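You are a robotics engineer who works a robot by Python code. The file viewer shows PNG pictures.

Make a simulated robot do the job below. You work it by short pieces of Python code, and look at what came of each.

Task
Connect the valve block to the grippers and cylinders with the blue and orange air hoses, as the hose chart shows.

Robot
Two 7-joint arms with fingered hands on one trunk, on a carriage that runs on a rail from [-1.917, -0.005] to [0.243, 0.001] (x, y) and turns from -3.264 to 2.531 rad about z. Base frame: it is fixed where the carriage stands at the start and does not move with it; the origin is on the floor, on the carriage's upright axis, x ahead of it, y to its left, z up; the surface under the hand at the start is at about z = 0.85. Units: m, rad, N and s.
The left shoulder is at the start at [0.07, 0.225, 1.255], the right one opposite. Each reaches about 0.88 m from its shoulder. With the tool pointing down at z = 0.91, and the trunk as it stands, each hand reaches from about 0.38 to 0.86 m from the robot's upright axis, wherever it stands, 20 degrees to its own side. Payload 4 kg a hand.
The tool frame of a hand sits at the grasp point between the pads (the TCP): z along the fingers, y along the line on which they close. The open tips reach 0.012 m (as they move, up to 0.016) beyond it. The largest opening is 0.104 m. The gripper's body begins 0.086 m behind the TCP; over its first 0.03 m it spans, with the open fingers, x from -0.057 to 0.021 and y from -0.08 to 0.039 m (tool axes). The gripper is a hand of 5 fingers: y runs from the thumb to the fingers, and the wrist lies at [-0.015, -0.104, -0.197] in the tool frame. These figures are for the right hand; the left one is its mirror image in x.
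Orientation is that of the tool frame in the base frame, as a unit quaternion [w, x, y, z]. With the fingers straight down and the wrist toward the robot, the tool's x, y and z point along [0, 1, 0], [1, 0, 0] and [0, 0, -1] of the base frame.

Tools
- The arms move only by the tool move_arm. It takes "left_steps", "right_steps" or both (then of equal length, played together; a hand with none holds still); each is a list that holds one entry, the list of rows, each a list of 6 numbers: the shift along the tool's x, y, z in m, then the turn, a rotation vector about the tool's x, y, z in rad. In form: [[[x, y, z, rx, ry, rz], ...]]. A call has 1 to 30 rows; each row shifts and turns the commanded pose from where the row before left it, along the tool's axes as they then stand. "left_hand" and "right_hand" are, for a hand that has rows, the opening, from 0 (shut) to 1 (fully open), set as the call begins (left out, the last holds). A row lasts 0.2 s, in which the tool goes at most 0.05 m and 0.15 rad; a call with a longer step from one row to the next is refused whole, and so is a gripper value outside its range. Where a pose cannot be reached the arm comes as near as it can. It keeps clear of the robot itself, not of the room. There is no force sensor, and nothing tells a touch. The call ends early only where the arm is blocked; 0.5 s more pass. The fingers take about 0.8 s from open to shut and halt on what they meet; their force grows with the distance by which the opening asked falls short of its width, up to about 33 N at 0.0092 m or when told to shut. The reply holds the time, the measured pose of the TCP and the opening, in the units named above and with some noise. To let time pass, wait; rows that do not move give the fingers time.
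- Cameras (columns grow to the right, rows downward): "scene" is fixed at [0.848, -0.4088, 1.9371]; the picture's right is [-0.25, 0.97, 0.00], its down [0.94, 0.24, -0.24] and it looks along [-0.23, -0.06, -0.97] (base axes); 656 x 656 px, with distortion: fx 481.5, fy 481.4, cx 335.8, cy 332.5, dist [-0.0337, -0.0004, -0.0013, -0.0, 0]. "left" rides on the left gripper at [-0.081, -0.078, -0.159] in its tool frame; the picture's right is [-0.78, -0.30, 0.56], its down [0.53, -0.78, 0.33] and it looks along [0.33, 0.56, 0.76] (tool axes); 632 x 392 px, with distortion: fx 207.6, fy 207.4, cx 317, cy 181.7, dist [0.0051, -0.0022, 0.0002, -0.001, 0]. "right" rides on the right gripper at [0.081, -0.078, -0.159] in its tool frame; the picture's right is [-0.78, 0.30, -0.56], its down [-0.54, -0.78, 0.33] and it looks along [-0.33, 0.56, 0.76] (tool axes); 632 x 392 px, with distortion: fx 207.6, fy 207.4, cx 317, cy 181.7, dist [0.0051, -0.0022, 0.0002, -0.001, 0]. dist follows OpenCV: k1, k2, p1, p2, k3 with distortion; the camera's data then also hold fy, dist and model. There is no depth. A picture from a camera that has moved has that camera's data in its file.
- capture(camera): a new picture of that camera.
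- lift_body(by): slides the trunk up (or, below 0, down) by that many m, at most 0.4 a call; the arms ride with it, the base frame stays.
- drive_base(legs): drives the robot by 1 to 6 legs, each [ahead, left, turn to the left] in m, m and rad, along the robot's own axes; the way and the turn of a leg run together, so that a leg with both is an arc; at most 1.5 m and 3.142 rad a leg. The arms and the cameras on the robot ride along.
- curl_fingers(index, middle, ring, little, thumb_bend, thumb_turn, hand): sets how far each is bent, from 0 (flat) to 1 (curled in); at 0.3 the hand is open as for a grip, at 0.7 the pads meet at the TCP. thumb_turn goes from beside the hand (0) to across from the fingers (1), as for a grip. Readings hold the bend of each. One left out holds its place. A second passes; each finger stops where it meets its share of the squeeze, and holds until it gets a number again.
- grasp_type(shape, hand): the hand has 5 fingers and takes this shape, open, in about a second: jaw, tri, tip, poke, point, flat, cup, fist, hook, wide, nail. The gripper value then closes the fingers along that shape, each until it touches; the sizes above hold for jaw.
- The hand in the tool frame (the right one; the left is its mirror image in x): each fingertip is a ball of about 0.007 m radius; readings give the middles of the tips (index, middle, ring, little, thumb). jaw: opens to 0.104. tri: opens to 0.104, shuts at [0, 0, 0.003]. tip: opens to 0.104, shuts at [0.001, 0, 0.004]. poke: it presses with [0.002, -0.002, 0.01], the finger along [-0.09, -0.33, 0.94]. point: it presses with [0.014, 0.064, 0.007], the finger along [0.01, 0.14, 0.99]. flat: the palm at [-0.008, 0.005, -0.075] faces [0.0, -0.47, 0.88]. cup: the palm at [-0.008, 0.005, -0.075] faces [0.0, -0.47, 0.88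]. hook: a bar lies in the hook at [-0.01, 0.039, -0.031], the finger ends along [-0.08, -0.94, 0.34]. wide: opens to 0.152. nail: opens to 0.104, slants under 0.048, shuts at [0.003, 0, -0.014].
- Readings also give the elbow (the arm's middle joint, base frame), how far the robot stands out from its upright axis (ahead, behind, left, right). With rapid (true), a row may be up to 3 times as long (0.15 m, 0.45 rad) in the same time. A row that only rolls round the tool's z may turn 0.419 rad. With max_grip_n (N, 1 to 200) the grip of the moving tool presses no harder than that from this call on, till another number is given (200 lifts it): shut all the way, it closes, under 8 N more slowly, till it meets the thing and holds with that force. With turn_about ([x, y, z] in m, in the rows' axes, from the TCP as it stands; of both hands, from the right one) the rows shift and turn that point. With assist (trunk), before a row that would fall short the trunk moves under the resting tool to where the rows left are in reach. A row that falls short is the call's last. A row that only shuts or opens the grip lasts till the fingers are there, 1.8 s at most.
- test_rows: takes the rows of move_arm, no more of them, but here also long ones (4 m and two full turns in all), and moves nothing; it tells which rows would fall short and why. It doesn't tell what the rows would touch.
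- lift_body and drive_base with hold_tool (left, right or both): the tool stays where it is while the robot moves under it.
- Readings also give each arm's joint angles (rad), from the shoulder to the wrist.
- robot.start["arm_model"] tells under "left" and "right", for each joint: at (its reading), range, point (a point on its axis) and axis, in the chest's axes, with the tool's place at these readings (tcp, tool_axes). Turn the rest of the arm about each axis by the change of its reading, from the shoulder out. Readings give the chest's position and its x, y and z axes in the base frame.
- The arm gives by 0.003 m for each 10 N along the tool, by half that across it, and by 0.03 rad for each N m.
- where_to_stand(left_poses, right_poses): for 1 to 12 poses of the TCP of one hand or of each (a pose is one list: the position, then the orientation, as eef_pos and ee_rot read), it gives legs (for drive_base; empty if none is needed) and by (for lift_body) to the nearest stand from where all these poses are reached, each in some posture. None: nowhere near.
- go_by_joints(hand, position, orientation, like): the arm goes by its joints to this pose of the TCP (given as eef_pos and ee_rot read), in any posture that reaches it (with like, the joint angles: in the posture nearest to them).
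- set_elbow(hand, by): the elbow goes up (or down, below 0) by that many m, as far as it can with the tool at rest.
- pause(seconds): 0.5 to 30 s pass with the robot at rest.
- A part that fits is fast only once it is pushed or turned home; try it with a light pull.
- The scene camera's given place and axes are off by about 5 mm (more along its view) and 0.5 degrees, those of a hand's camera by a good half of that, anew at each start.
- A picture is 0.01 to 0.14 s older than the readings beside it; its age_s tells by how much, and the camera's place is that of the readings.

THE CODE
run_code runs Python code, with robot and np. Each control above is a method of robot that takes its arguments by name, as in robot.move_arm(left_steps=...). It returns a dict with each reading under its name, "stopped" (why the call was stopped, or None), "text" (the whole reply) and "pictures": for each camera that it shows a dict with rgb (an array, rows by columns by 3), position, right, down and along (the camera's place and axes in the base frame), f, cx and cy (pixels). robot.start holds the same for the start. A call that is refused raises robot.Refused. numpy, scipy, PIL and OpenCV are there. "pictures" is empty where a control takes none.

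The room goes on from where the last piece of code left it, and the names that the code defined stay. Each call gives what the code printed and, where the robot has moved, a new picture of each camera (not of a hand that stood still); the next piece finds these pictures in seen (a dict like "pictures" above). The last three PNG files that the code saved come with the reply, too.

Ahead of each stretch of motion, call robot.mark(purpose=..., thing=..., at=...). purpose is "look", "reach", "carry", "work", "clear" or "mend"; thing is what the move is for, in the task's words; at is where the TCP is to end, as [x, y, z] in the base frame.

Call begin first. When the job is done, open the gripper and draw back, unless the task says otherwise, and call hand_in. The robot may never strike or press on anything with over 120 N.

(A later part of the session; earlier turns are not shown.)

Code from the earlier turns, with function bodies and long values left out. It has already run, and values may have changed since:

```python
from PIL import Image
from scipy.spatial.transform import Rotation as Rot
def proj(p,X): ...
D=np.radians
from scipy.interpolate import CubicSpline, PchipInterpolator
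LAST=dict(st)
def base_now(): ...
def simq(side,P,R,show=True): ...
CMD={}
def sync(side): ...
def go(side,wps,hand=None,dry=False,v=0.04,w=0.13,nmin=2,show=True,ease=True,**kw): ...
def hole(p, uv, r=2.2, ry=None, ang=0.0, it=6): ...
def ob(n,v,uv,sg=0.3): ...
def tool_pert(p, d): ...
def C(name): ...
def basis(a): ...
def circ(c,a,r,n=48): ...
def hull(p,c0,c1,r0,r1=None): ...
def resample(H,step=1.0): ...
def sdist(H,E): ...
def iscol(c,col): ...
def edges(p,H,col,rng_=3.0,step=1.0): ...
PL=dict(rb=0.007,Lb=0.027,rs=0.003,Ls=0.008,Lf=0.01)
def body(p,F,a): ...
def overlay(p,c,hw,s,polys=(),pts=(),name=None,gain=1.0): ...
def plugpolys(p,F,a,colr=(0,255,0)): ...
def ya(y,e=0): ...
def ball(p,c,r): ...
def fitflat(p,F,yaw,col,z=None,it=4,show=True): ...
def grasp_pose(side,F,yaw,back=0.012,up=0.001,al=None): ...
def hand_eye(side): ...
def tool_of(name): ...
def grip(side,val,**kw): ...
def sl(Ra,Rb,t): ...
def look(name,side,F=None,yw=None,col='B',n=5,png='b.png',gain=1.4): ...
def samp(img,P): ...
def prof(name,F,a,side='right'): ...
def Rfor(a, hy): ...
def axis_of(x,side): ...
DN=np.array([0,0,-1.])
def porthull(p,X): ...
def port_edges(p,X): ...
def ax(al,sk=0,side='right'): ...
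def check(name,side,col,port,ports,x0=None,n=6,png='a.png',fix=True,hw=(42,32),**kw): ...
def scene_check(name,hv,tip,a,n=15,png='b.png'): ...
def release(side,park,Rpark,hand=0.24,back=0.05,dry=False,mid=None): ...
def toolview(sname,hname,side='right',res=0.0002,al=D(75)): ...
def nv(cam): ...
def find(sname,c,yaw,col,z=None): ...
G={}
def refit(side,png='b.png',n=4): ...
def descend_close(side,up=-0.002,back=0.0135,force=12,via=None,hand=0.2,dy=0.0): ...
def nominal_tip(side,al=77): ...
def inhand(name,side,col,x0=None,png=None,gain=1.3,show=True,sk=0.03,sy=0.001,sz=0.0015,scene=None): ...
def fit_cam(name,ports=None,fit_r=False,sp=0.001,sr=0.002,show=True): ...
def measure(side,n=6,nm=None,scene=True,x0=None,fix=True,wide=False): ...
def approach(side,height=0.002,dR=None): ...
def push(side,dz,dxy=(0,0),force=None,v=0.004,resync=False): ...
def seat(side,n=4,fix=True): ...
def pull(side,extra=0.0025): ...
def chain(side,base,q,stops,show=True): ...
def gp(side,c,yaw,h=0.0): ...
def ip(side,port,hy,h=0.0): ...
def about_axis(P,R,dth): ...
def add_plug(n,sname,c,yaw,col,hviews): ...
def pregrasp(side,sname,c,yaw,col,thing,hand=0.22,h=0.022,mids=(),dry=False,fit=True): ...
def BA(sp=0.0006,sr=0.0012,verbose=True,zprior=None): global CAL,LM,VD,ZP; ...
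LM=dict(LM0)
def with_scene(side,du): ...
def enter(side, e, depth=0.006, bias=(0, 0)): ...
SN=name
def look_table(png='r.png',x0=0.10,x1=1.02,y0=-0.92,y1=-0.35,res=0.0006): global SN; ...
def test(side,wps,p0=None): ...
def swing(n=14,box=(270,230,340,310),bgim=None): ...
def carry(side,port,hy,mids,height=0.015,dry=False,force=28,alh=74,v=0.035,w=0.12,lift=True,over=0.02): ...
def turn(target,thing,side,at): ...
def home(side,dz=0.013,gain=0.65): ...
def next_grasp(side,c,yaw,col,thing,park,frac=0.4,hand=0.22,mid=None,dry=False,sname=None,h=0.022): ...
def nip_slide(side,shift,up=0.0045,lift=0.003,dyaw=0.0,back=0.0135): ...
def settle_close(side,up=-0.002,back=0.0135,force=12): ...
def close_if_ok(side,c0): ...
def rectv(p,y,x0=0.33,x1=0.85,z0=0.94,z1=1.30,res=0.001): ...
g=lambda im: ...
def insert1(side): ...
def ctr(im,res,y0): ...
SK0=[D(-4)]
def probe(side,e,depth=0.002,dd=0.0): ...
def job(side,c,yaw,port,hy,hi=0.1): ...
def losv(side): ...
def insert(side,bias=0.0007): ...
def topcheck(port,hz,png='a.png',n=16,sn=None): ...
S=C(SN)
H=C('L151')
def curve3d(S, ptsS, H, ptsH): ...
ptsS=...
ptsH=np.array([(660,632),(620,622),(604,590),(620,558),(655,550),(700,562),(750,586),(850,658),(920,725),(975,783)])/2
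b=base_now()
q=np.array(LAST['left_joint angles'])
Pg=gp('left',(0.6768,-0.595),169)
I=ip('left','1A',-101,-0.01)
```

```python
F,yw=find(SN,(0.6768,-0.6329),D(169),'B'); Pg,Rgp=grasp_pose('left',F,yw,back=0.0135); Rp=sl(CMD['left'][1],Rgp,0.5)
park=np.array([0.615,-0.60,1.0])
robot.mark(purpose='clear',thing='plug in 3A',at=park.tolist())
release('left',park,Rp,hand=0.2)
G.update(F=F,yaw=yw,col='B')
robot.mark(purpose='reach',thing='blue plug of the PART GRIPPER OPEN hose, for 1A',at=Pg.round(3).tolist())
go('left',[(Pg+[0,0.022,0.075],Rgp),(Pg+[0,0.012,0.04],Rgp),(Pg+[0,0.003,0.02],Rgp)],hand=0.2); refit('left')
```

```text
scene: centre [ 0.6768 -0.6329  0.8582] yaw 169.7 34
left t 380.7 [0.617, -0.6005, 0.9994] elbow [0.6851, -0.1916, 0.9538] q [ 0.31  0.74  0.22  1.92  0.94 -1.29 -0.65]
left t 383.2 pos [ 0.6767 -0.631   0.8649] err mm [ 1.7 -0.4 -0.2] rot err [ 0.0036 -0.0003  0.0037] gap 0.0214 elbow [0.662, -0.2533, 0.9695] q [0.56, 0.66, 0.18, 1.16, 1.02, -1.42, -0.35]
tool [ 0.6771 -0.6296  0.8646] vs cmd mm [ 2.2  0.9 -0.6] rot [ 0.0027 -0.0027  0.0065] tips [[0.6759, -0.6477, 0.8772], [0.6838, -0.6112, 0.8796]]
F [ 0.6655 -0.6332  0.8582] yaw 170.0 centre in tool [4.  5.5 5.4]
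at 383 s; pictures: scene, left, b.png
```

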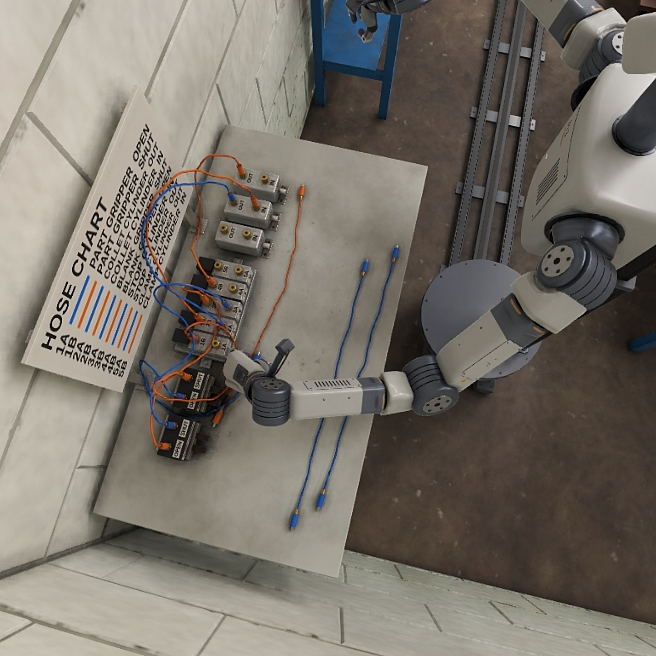

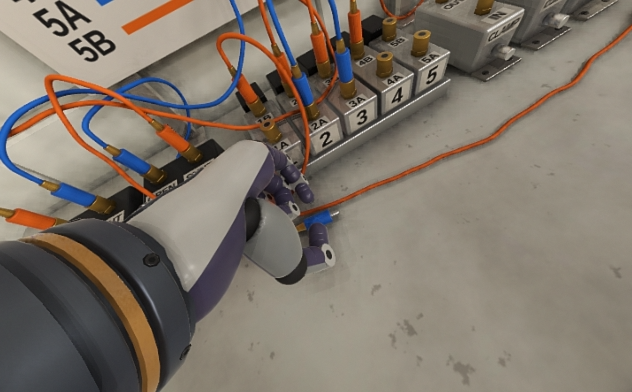

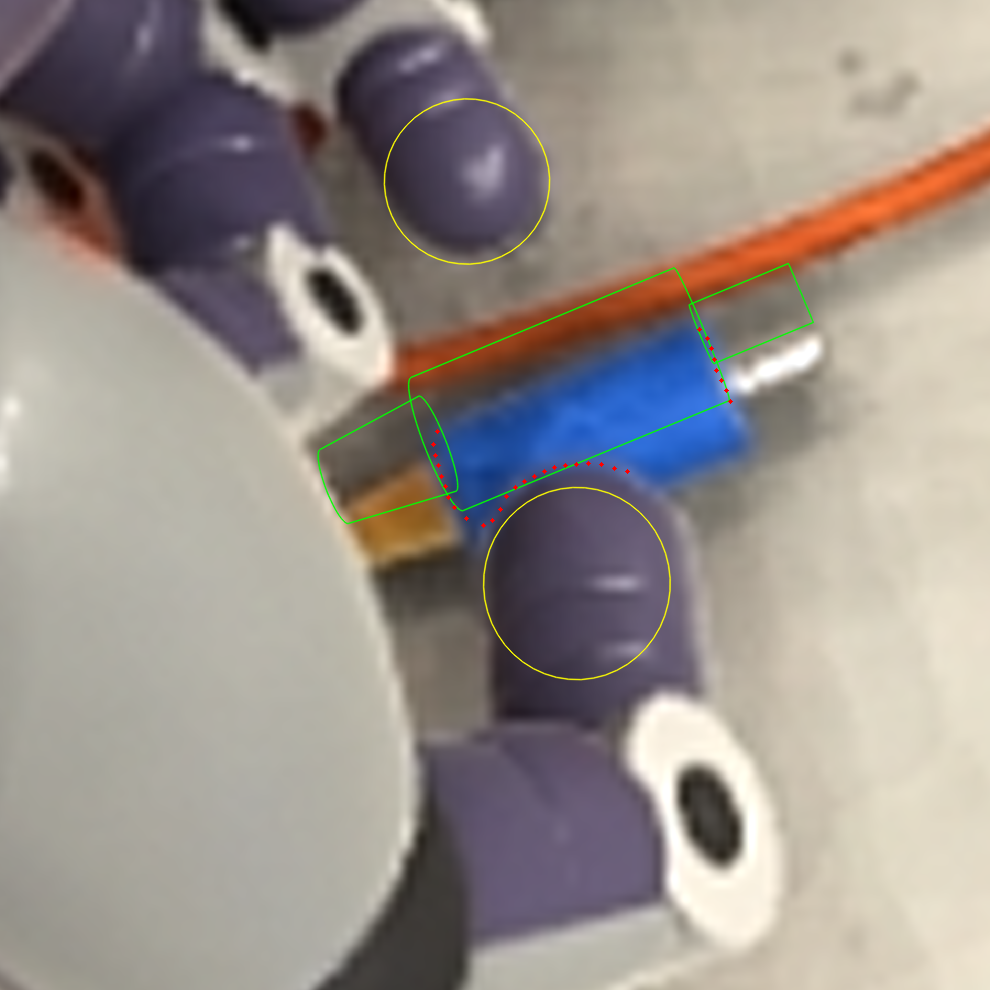

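```python
G['F']=G['F']+[0.0005,0.007,0]; refit('left')
```

```text
tool [ 0.6771 -0.6296  0.8646] vs cmd mm [ 2.2  0.9 -0.6] rot [ 0.0027 -0.0027  0.0065] tips [[0.6759, -0.6477, 0.8772], [0.6838, -0.6112, 0.8796]]
F [ 0.6663 -0.6282  0.8582] yaw 172.1 centre in tool [3.9 0.  5.4]
at 383 s; pictures: b.png
```

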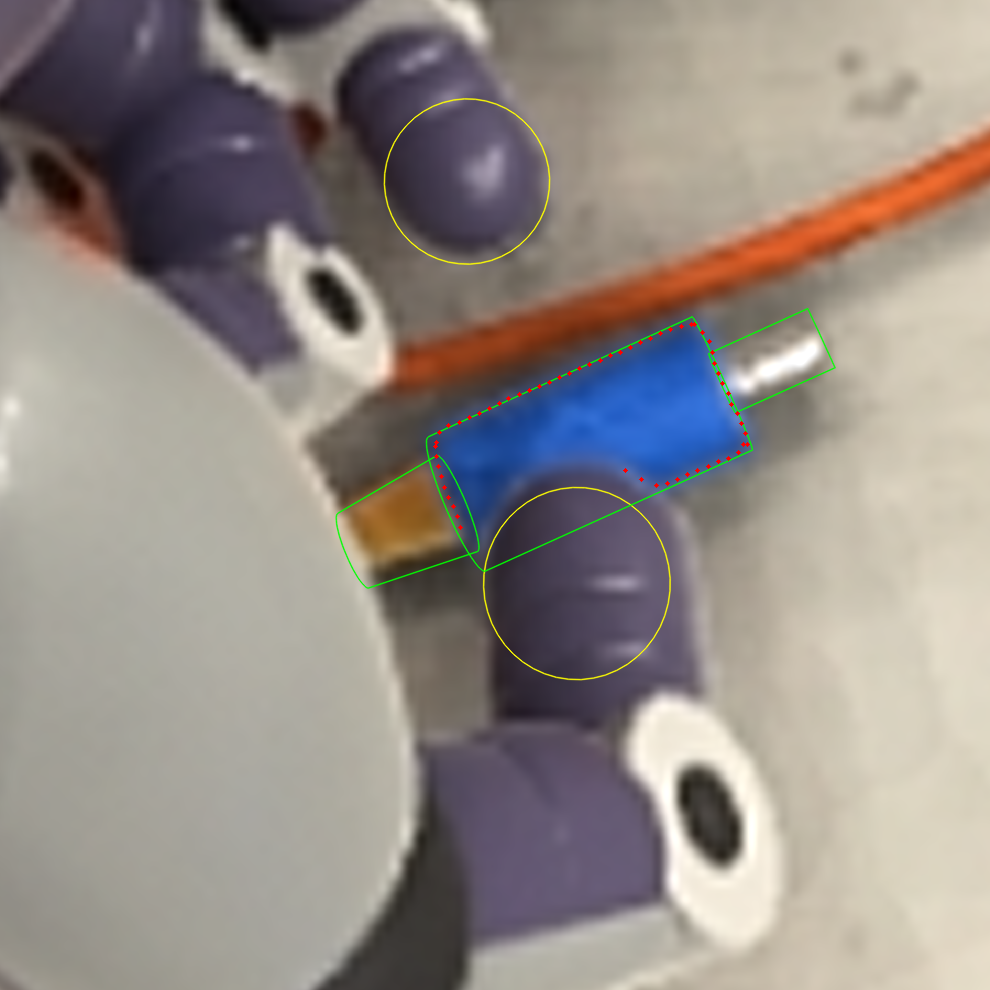

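```python
robot.mark(purpose='reach',thing='blue plug for 1A, drawn clear of the orange hose beside it',at=[0.682,-0.594,0.85])
nip_slide('left',(0.003,0.036),dyaw=D(-4))
```

```text
left t 384.1 pos [ 0.677  -0.6317  0.8493] err mm [-0.1 -1.   0.7] rot err [ 0.0055 -0.0007 -0.0033] gap 0.0214 elbow [0.6593, -0.2505, 0.9621] q [0.53, 0.65, 0.18, 1.16, 1.01, -1.38, -0.34]
t 385.7 gap 0.0057 tips [[-0.0037, 0.0088, -0.0134], [-0.0032, -0.0137, -0.0148]] pos [0.6773, -0.6315, 0.8496]
left t 386.9 pos [ 0.6807 -0.5958  0.8489] err mm [ 0.7 -1.3  0.8] rot err [-0.0034 -0.0052  0.0068] gap 0.0055 elbow [0.6699, -0.2197, 0.9537] q [0.42, 0.68, 0.25, 1.27, 1.08, -1.43, -0.37]
tool [ 0.679  -0.5953  0.8487] vs cmd mm [-1.  -0.8  0.6] rot [-0.0018 -0.0043  0.0068] tips [[0.6796, -0.6048, 0.8626], [0.6837, -0.5823, 0.8637]]
F [ 0.6686 -0.5888  0.8582] yaw 167.3 centre in tool [-2.  -4.  -9.3]
at 387 s; pictures: scene, left, b.png
```

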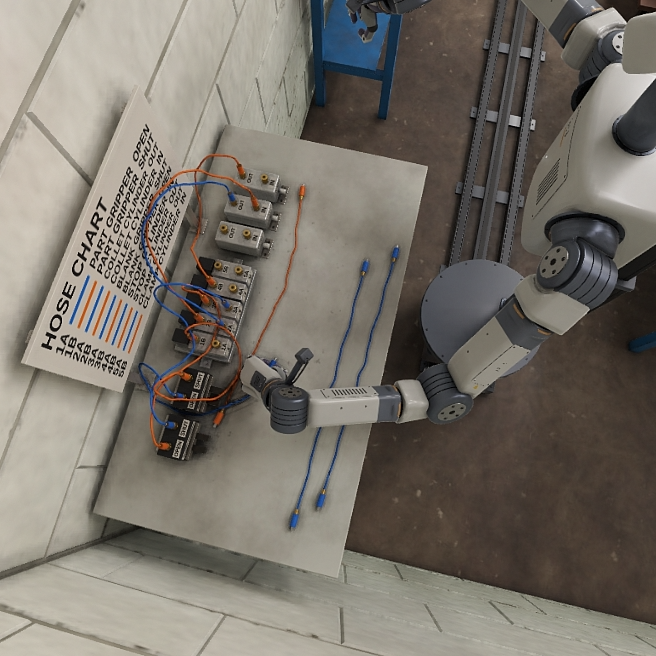

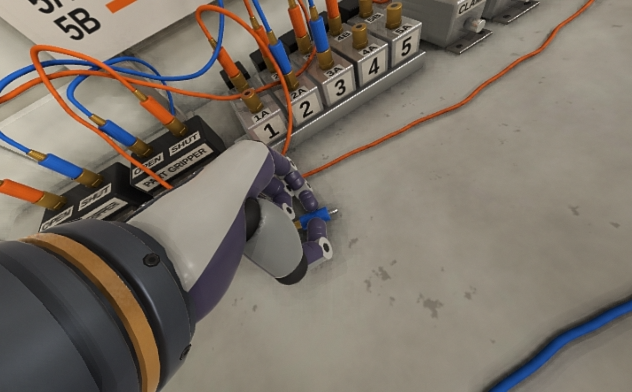

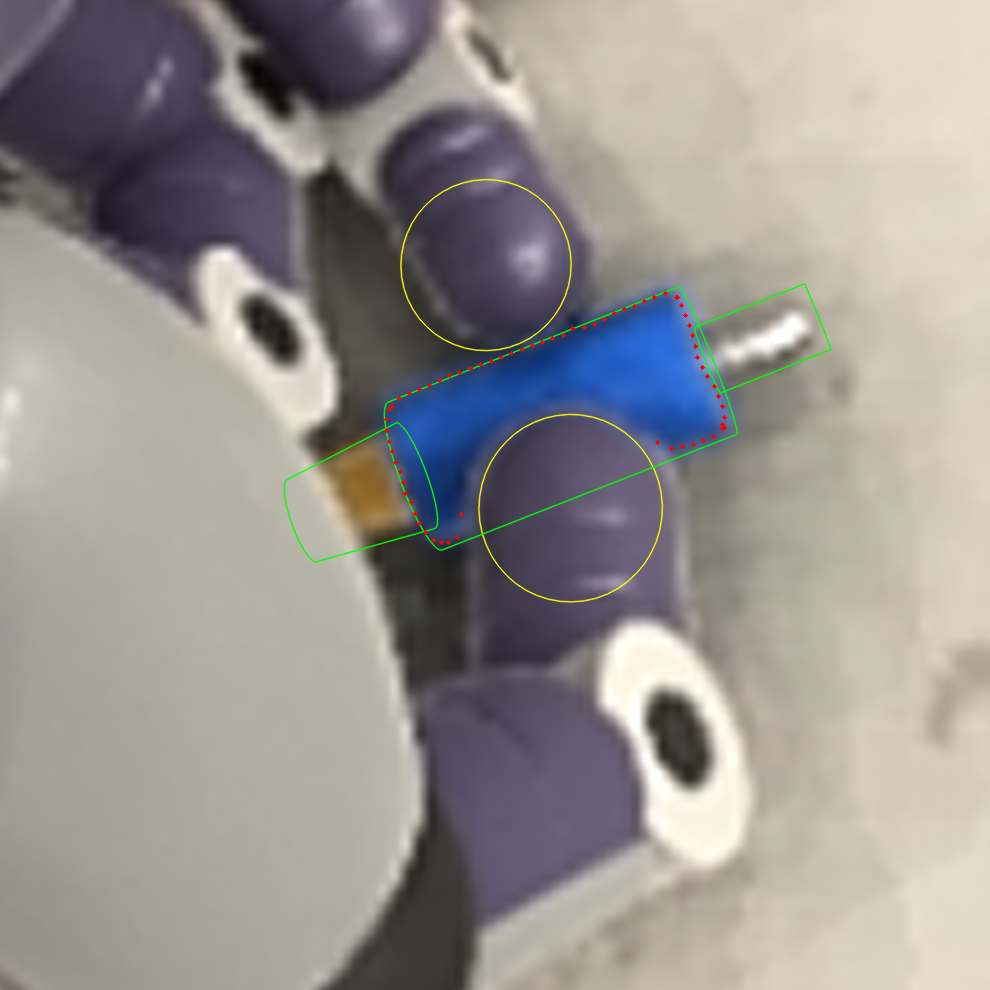

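```python
settle_close('left')
look_table(x0=0.45,x1=0.98,y0=-0.92,y1=-0.50,res=0.0004)
```

```text
t 389.3 gap 0.0097 tips [[-0.004, 0.0116, -0.0127], [-0.0027, -0.0145, -0.0148]] pos [0.6796, -0.5936, 0.8447]
tool [ 0.6792 -0.5928  0.8435] vs cmd mm [-0.  -0.6  1.3] rot [-0.0075  0.0026 -0.008 ] tips [[0.6771, -0.6041, 0.8569], [0.685, -0.5791, 0.8582]]
F [ 0.668  -0.5853  0.8582] yaw 155.7 centre in tool [ -5.1  -2.2 -13.8]
at 389 s; pictures: scene, left, b.png, r.png
```

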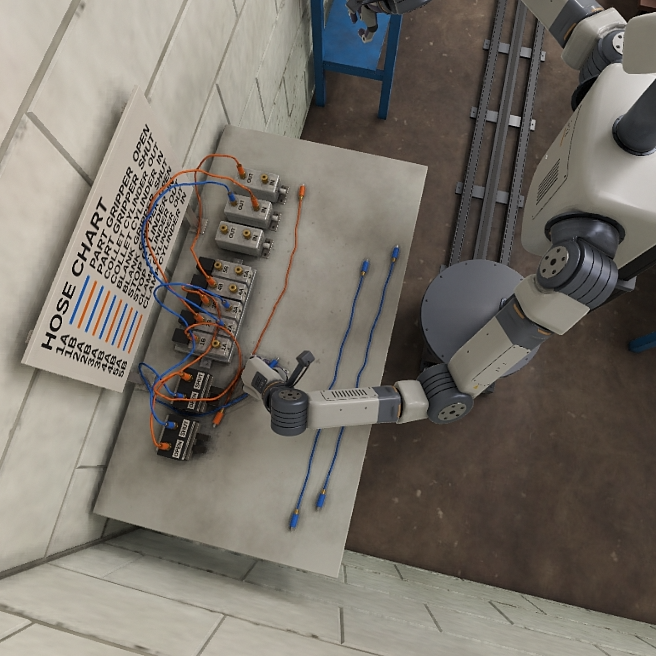

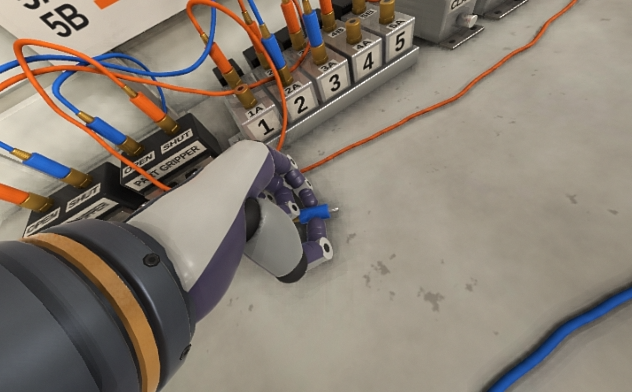

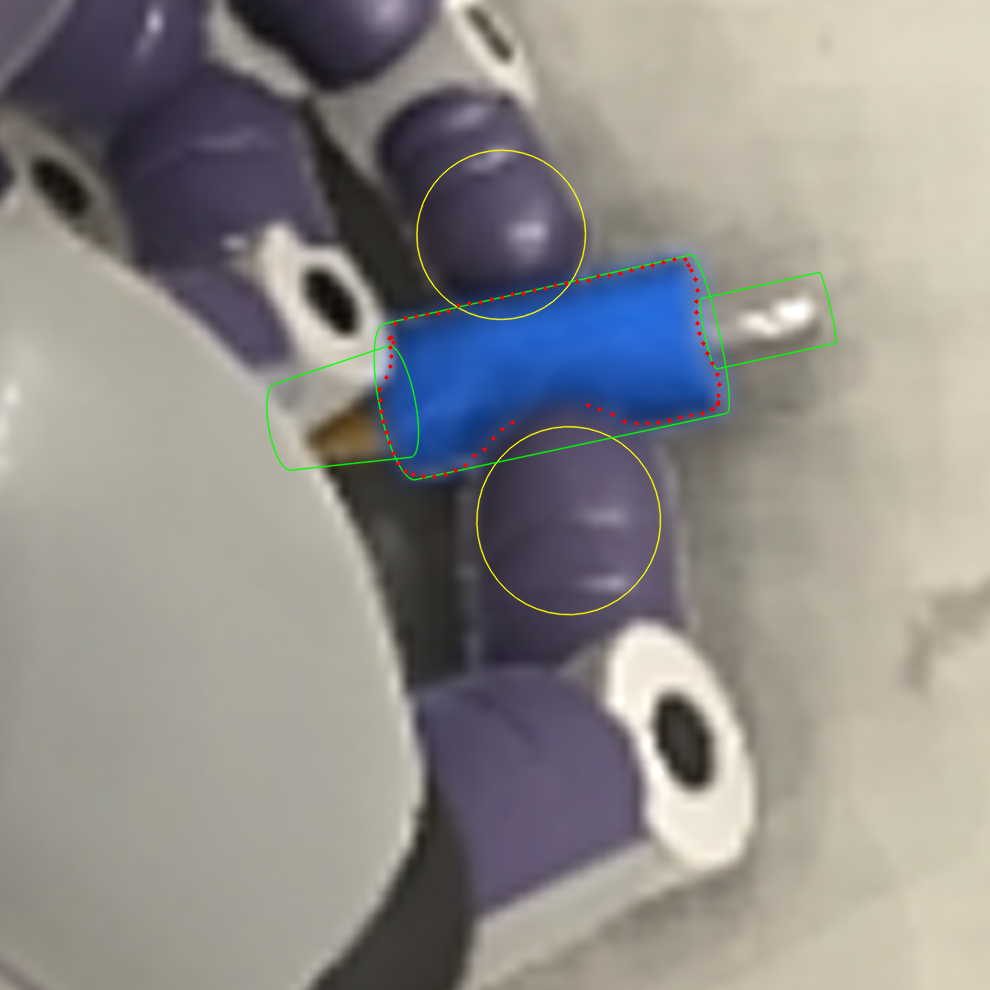

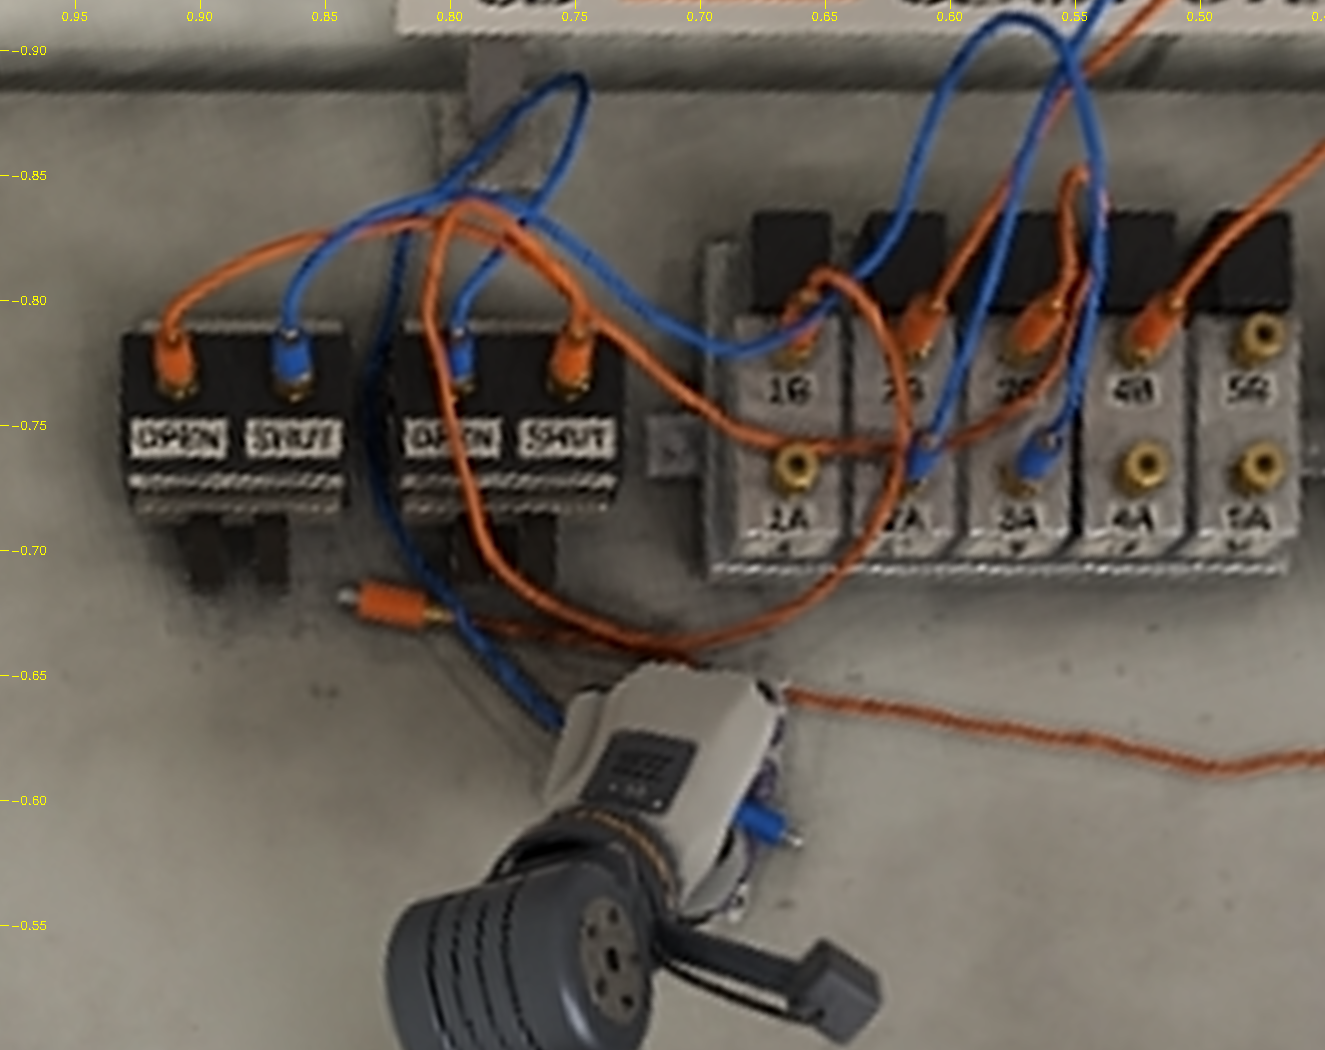

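```python
c=G['F']-0.0135*ya(G['yaw']); G['yaw']=D(154); G['F']=c+0.0135*ya(G['yaw'])
robot.mark(purpose='mend',thing='square the pinch on the blue plug for 1A',at=np.round(LAST['left_eef_pos'],3).tolist())
settle_close('left')
```

```text
t 391.8 gap 0.0098 tips [[-0.003, 0.0109, -0.0131], [-0.0033, -0.0152, -0.0144]] pos [0.6784, -0.5916, 0.8438]
tool [ 0.6767 -0.5906  0.8423] vs cmd mm [-1.   0.1  0.2] rot [ 0.0033 -0.0033 -0.0012] tips [[0.6733, -0.6012, 0.8556], [0.6849, -0.5778, 0.8571]]
F [ 0.6692 -0.5835  0.8582] yaw 154.7 centre in tool [ -2.6  -3.3 -15.8]
at 392 s; pictures: scene, left, b.png
```

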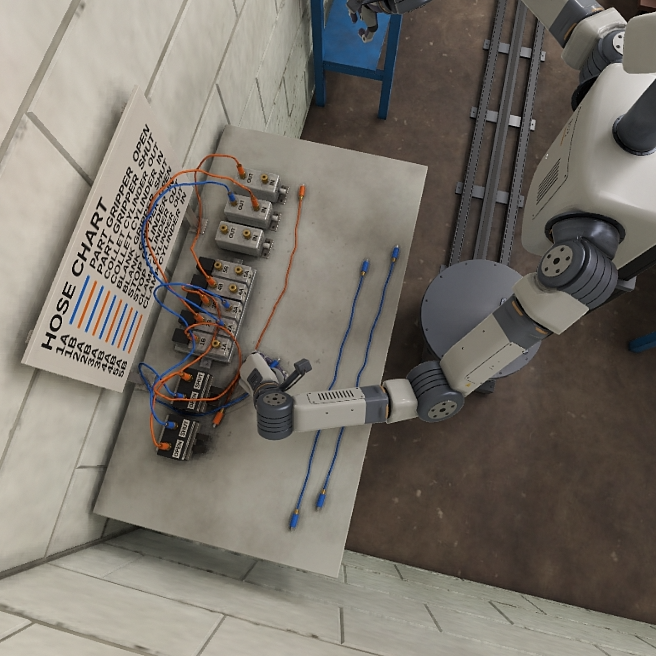

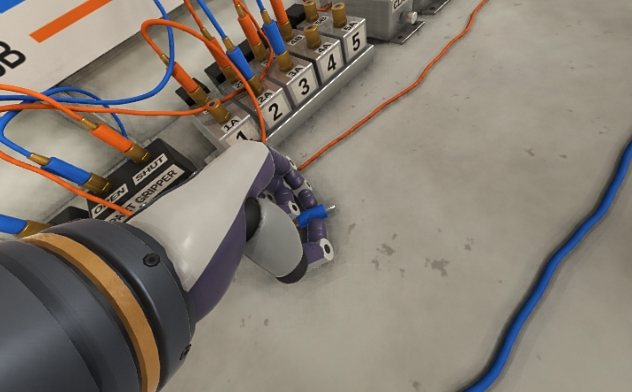

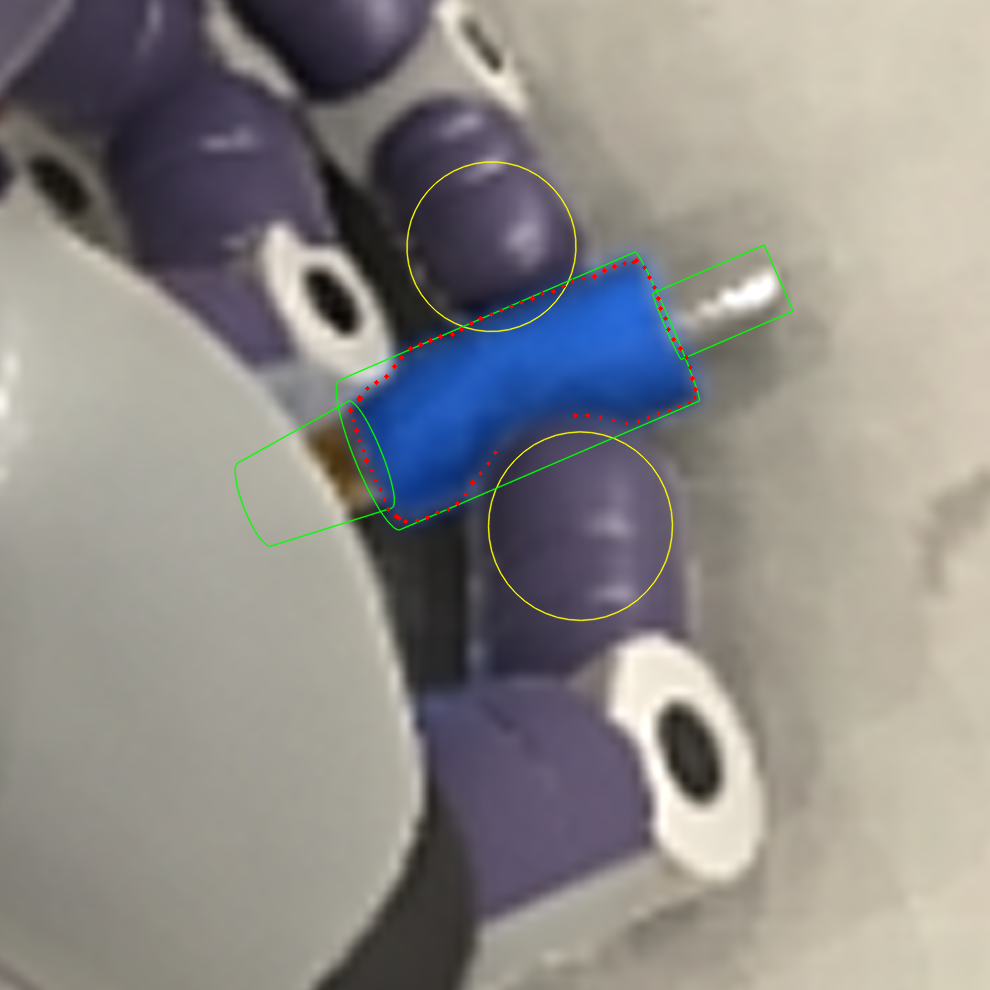

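```python
mids=[(0.695,-0.595,0.95,0.12),(0.705,-0.615,1.05,0.55),(0.688,-0.68,1.10,0.92),(0.671,-0.724,1.05,1.0)]
Pt=carry('left','1A',-101,mids,dry=True); print(Pt)
```

```text
sim q [ 0.7   0.69  0.09  0.88  1.74 -1.33 -2.75] margin 0.25 err 0.0000 min elbow z 0.977
21 rows: every row is in reach
[ 0.66706369 -0.72757053  0.95768081]
at 392 s; pictures: scene
```

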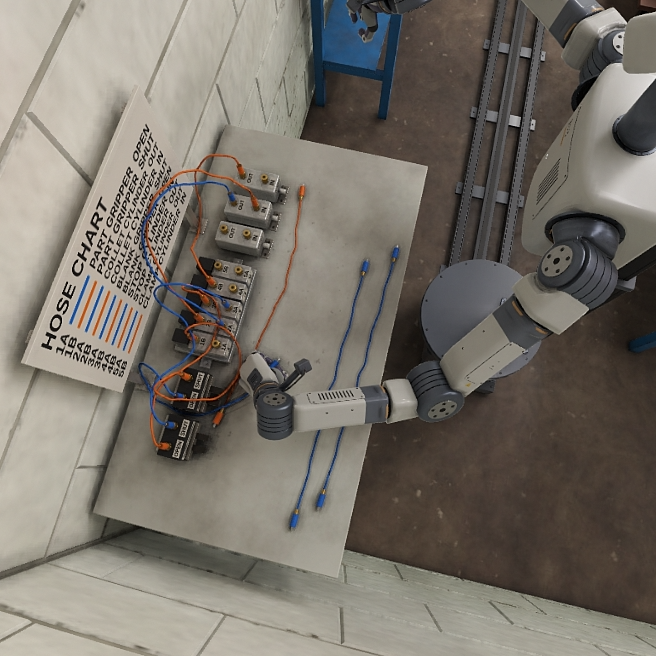

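```python
robot.mark(purpose='carry',thing='blue plug of the PART GRIPPER OPEN hose to 1A',at=Pt.round(3).tolist())
carry('left','1A',-101,mids)
e=measure('left',wide=True)
look_table(x0=0.45,x1=0.98,y0=-0.95,y1=-0.50,res=0.0005)
```

```text
left t 396.8 pos [ 0.6691 -0.727   0.9558] err mm [ 2.   0.6 -1.9] rot err [ 0.0069 -0.002  -0.0004] gap 0.0059 elbow [0.6464, -0.291, 0.988] q [0.72, 0.6, 0.29, 0.88, 1.54, -1.43, -2.74]
L157 cam fix [-0.3  0.9 -1.8 -1.4  0.1  3.3] bias 0.06 {'c3i': (18, 0.22), 'c2i': (9, 0.06), '5B': (9, 0.19), '4A': (14, 0.09), '1B': (14, 0.58), '1A': (17, 0.3), 'PS': (31, 0.4)}
L157 centre [ -2.2  -1.4 -11.2] alpha 85.1 skew 0.4 bias -0.33 tip [-24.3  -1.2  -9.3] tips [[-3.0, 9.1, -14.0], [-4.8, -12.4, -14.6]] axis [ 0.03   0.196 -0.98 ] cost 6
tool vs cmd [-0.   1.3  0.2] | tip - port [-0.5  3.9 16.5] lateral -2.7 depth -2.8 gap 0.0059
at 397 s; pictures: scene, left, a.png, r.png
```

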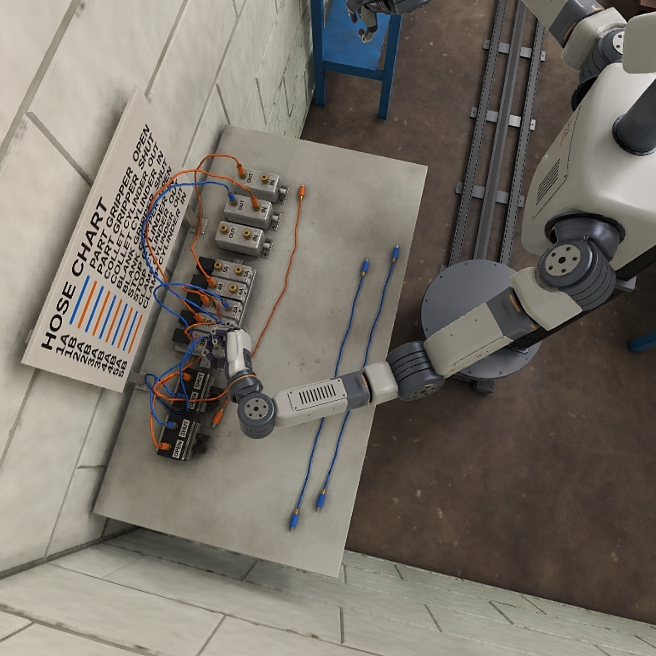

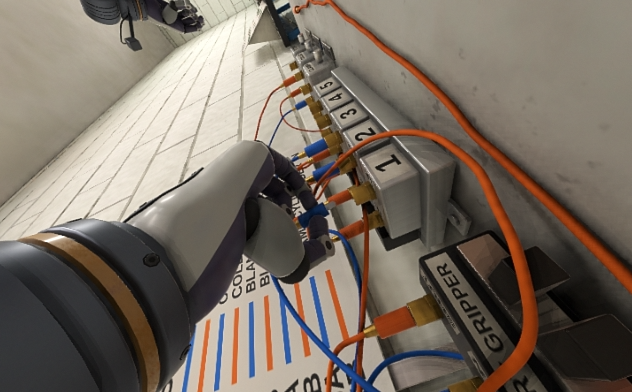

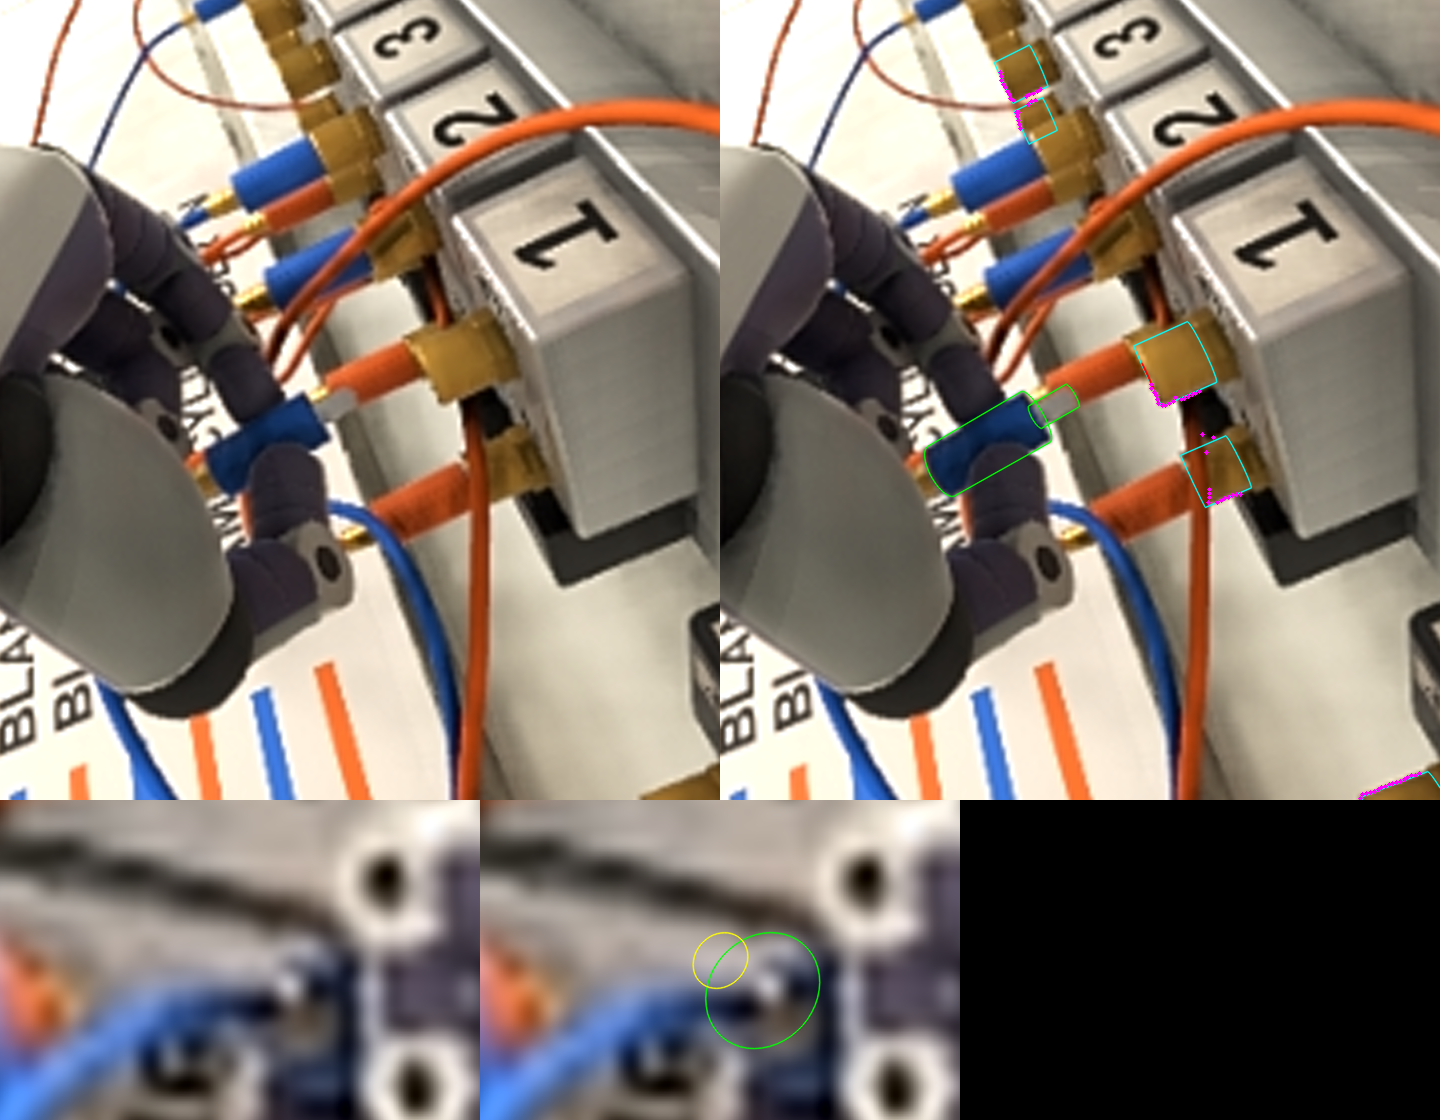

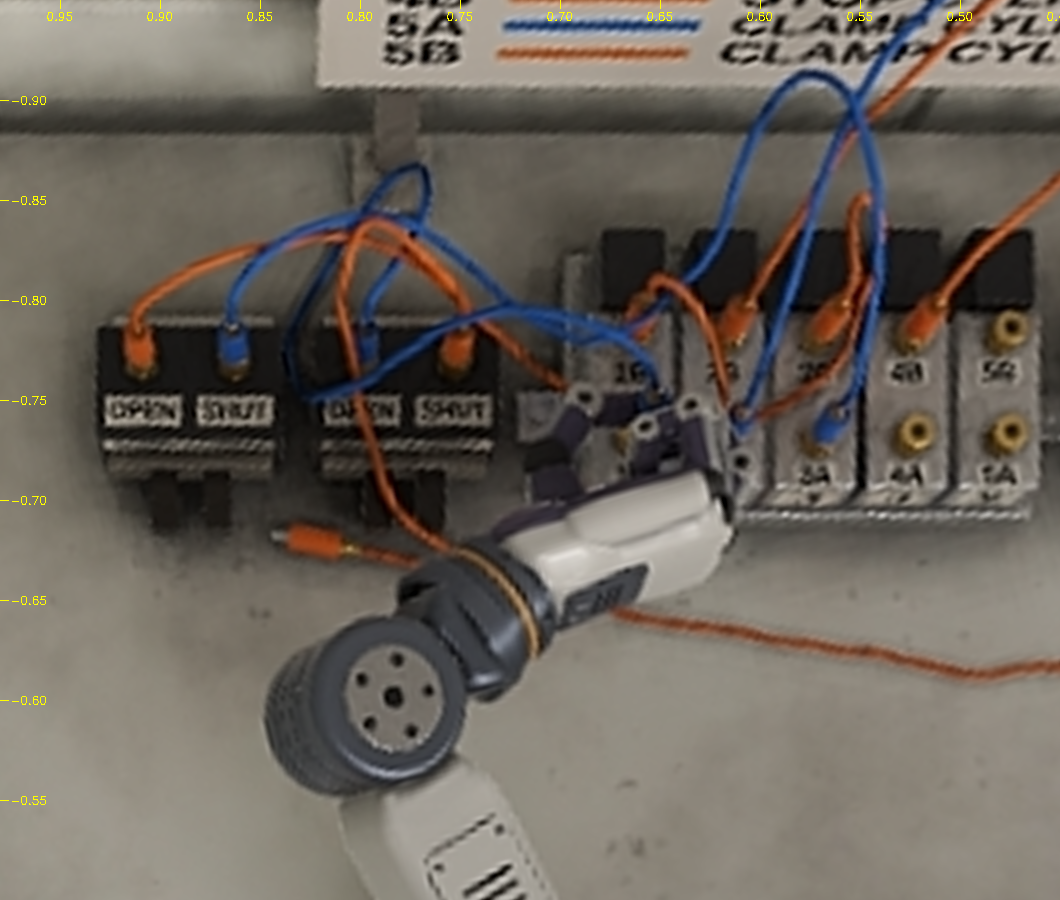

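```python
print(SK0, G['x'], PL)
nm=G['view']; t_,R_=tool_of(nm); p=C(nm); S=C(G['sview']); outs=[]
for sk in (0,-3,-6,3,6):
    SK0[0]=D(sk); x,tip,a,im=inhand(nm,'left','B',None)
    F=tip-a*PL['Ls']; X=R_@(F-a*(PL['Lb']+PL['Lf']))+t_
    print(sk,'tip-port',((R_@tip+t_-LM['1A'])*1e3).round(1),'top px',proj(S,X).round(2))
    outs.append(overlay(S,G['stop'],(9,8),15,[(proj(S,circ(R_@(F-a*PL['Lb'])+t_,R_@a,PL['rb'])),(0,255,0)),(proj(S,circ(X,R_@a,0.003)),(255,255,0))],gain=2.0))
SK0[0]=0
Image.fromarray(np.hstack(outs)).save('a.png')
```

```text
[0.0] [-2.18140350e-03 -1.35759330e-03 -1.12300781e-02  1.48452950e+00
  6.95586624e-03 -3.30830330e-01] {'rb': 0.0063, 'Lb': 0.0255, 'rs': 0.0028, 'Ls': 0.0095, 'Lf': 0.01}
L157 centre [ -2.2  -1.4 -11.2] alpha 85.1 skew 0.4 bias -0.33 tip [-24.3  -1.2  -9.3] tips [[-3.0, 9.1, -14.0], [-4.8, -12.4, -14.6]] axis [ 0.03   0.196 -0.98 ] cost 6
0 tip-port [-0.5  3.9 16.5] top px [205.48 334.67]
L157 centre [ -2.4  -1.6 -11.7] alpha 90.0 skew -2.2 bias -0.33 tip [-24.6  -2.5 -11.7] tips [[-3.0, 9.1, -14.0], [-4.8, -12.4, -14.6]] axis [ 0.09   0.269 -0.959] cost 7
-3 tip-port [ 1.2  6.  16.9] top px [205.13 334.11]
L157 centre [ -2.5  -1.8 -12.1] alpha 93.2 skew -4.0 bias -0.31 tip [-24.7  -3.4 -13.4] tips [[-3.0, 9.1, -14.0], [-4.8, -12.4, -14.6]] axis [ 0.131  0.315 -0.94 ] cost 8
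-6 tip-port [ 2.4  7.4 17.3] top px [204.98 333.83]
L157 centre [ -2.3  -1.5 -11.5] alpha 79.5 skew 3.3 bias -0.34 tip [-24.1  -0.2  -7.4] tips [[-3.0, 9.1, -14.0], [-4.8, -12.4, -14.6]] axis [-0.038  0.112 -0.993] cost 7
3 tip-port [-1.8  2.3 16.2] top px [206.19 335.67]
L157 centre [ -2.4  -1.6 -11.7] alpha 77.3 skew 4.7 bias -0.34 tip [-24.    0.2  -6.9] tips [[-3.0, 9.1, -14.0], [-4.8, -12.4, -14.6]] axis [-0.07   0.078 -0.994] cost 8
6 tip-port [-2.4  1.8 16.1] top px [206.54 336.22]
at 397 s; pictures: a.png
```

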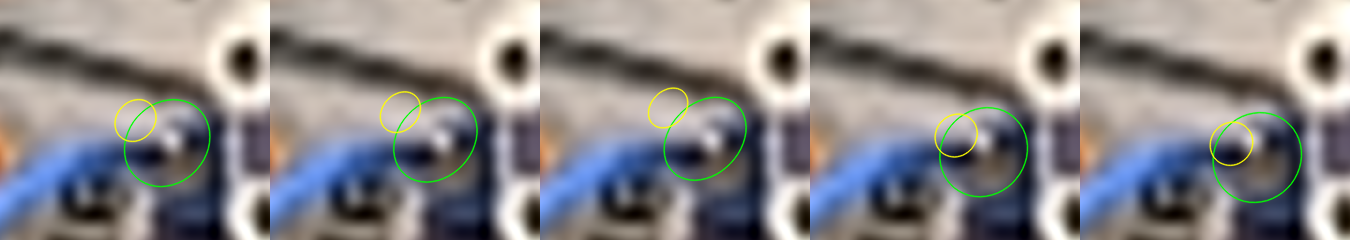

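```python
SK0[0]=D(7); x,tip,a,im=inhand(nm,'left','B',None); G.update(x=x,tip=tip,a=a)
t_,R_=tool_of(nm); ab=R_@a; rv=np.cross(ab,DN); dR=Rot.from_rotvec(rv/np.linalg.norm(rv)*np.arcsin(np.linalg.norm(rv))).as_matrix(); print(np.degrees(rv))
Rd=dR@R_; los,lat=losv('left'); Pt=LM['1A']+[0,0,0.0035]-0.0007*los-Rd@tip
CMD['left']=(t_,R_); test('left',[(Pt+[0,0,0.005],Rd),(Pt-[0,0,0.02],Rd)])
robot.mark(purpose='work',thing='push the blue plug into 1A',at=(Pt-[0,0,0.013]).round(3).tolist())
go('left',[(Pt+[0,0,0.006],sl(R_,Rd,0.7)),(Pt,Rd)],v=0.008,nmin=1)
e=measure('left',x0=G['x'])
```

```text
L157 centre [ -2.5  -1.7 -11.8] alpha 76.7 skew 5.1 bias -0.32 tip [-24.    0.3  -6.7] tips [[-3.0, 9.1, -14.0], [-4.8, -12.4, -14.6]] axis [-0.078  0.069 -0.995] cost 8
[-3.94945456 -4.44878485 -0.        ]
3 rows: every row is in reach
left t 397.8 pos [ 0.6666 -0.7272  0.9442] err mm [-1.7 -1.3 -1.8] rot err [ 0.0025  0.0022 -0.0006] gap 0.0062 elbow [0.6402, -0.2837, 0.979] q [0.68, 0.58, 0.29, 0.9, 1.53, -1.4, -2.85]
L158 cam fix [ 0.2  0.9 -0.7 -2.6  0.6  2. ] bias 0.11 {'c3i': (16, 0.14), 'c2i': (9, 0.07), 'c1i': (14, 0.41), '5A': (15, 0.13), '4A': (17, 0.2), '1B': (21, 0.14), '1A': (28, 0.3), 'PS': (31, 0.3)}
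L158 centre [ -2.2  -1.7 -12.1] alpha 73.8 skew 5.3 bias -0.37 tip [-23.4   0.3  -6. ] tips [[-3.0, 9.1, -14.0], [-4.8, -12.4, -14.6]] axis [-0.018 -0.047 -0.999] cost 9
tool vs cmd [-2.2 -1.3 -0.8] | tip - port [-2.1 -1.6  3. ] lateral -0.7 depth 2.5 gap 0.0062
at 398 s; pictures: scene, left, a.png
```

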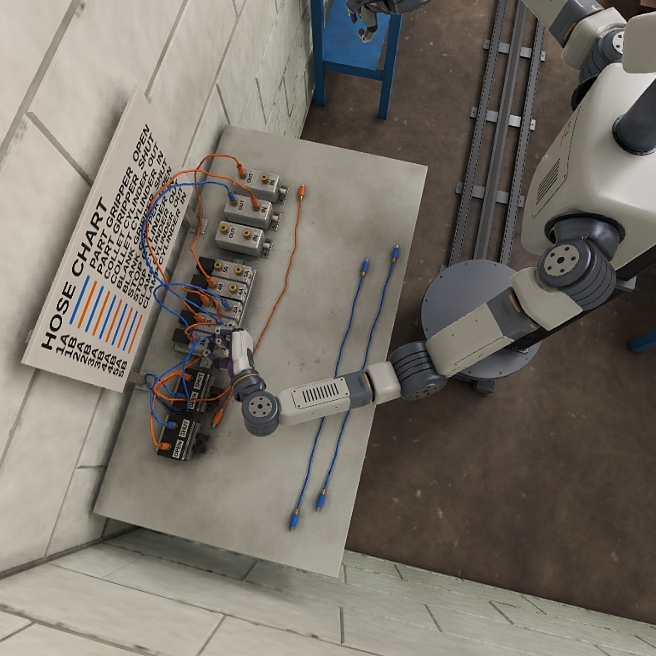

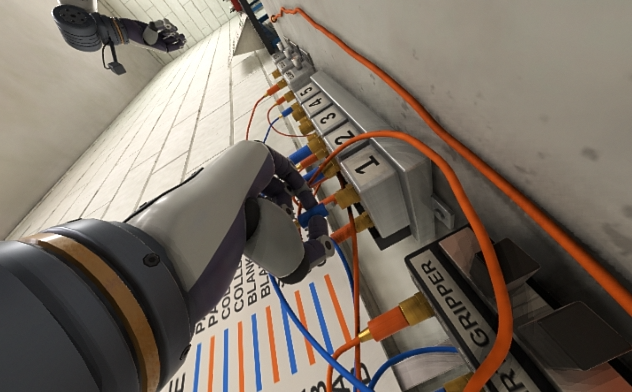

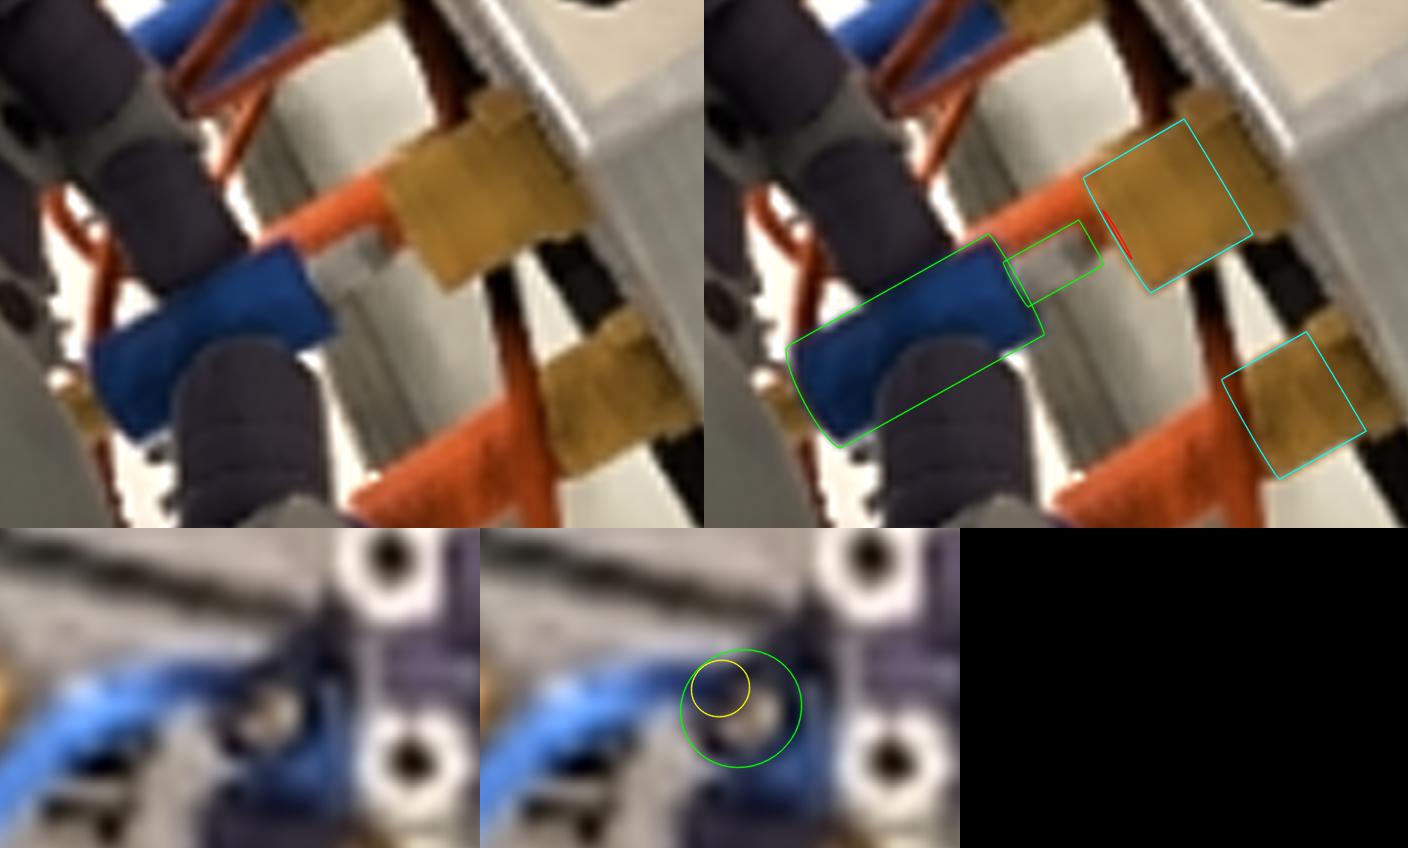

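```python
e=probe('left',e,0.0042,dd=-0.0027)
```

```text
L159 cam fix [ 0.4  0.6 -1.9 -1.7  0.5  2. ] bias 0.12 {'c3i': (16, 0.09), 'c1i': (14, 0.33), '5A': (17, 0.06), '4A': (20, 0.14), '1B': (19, 0.14), '1A': (31, 0.31), 'PS': (29, 0.31)}
L159 centre [ -1.9  -1.8 -13. ] alpha 71.4 skew 4.6 bias -0.40 tip [-22.9  -0.   -6. ] tips [[-3.0, 9.1, -14.0], [-4.0, -13.4, -15.6]] axis [-0.014 -0.091 -0.996] cost 15
tool vs cmd [-0.4  0.3  1.6] | tip - port [-0.   0.2 -2.1] lateral -0.2 depth -0.2 gap 0.0061
at 399 s; pictures: scene, left, a.png
```

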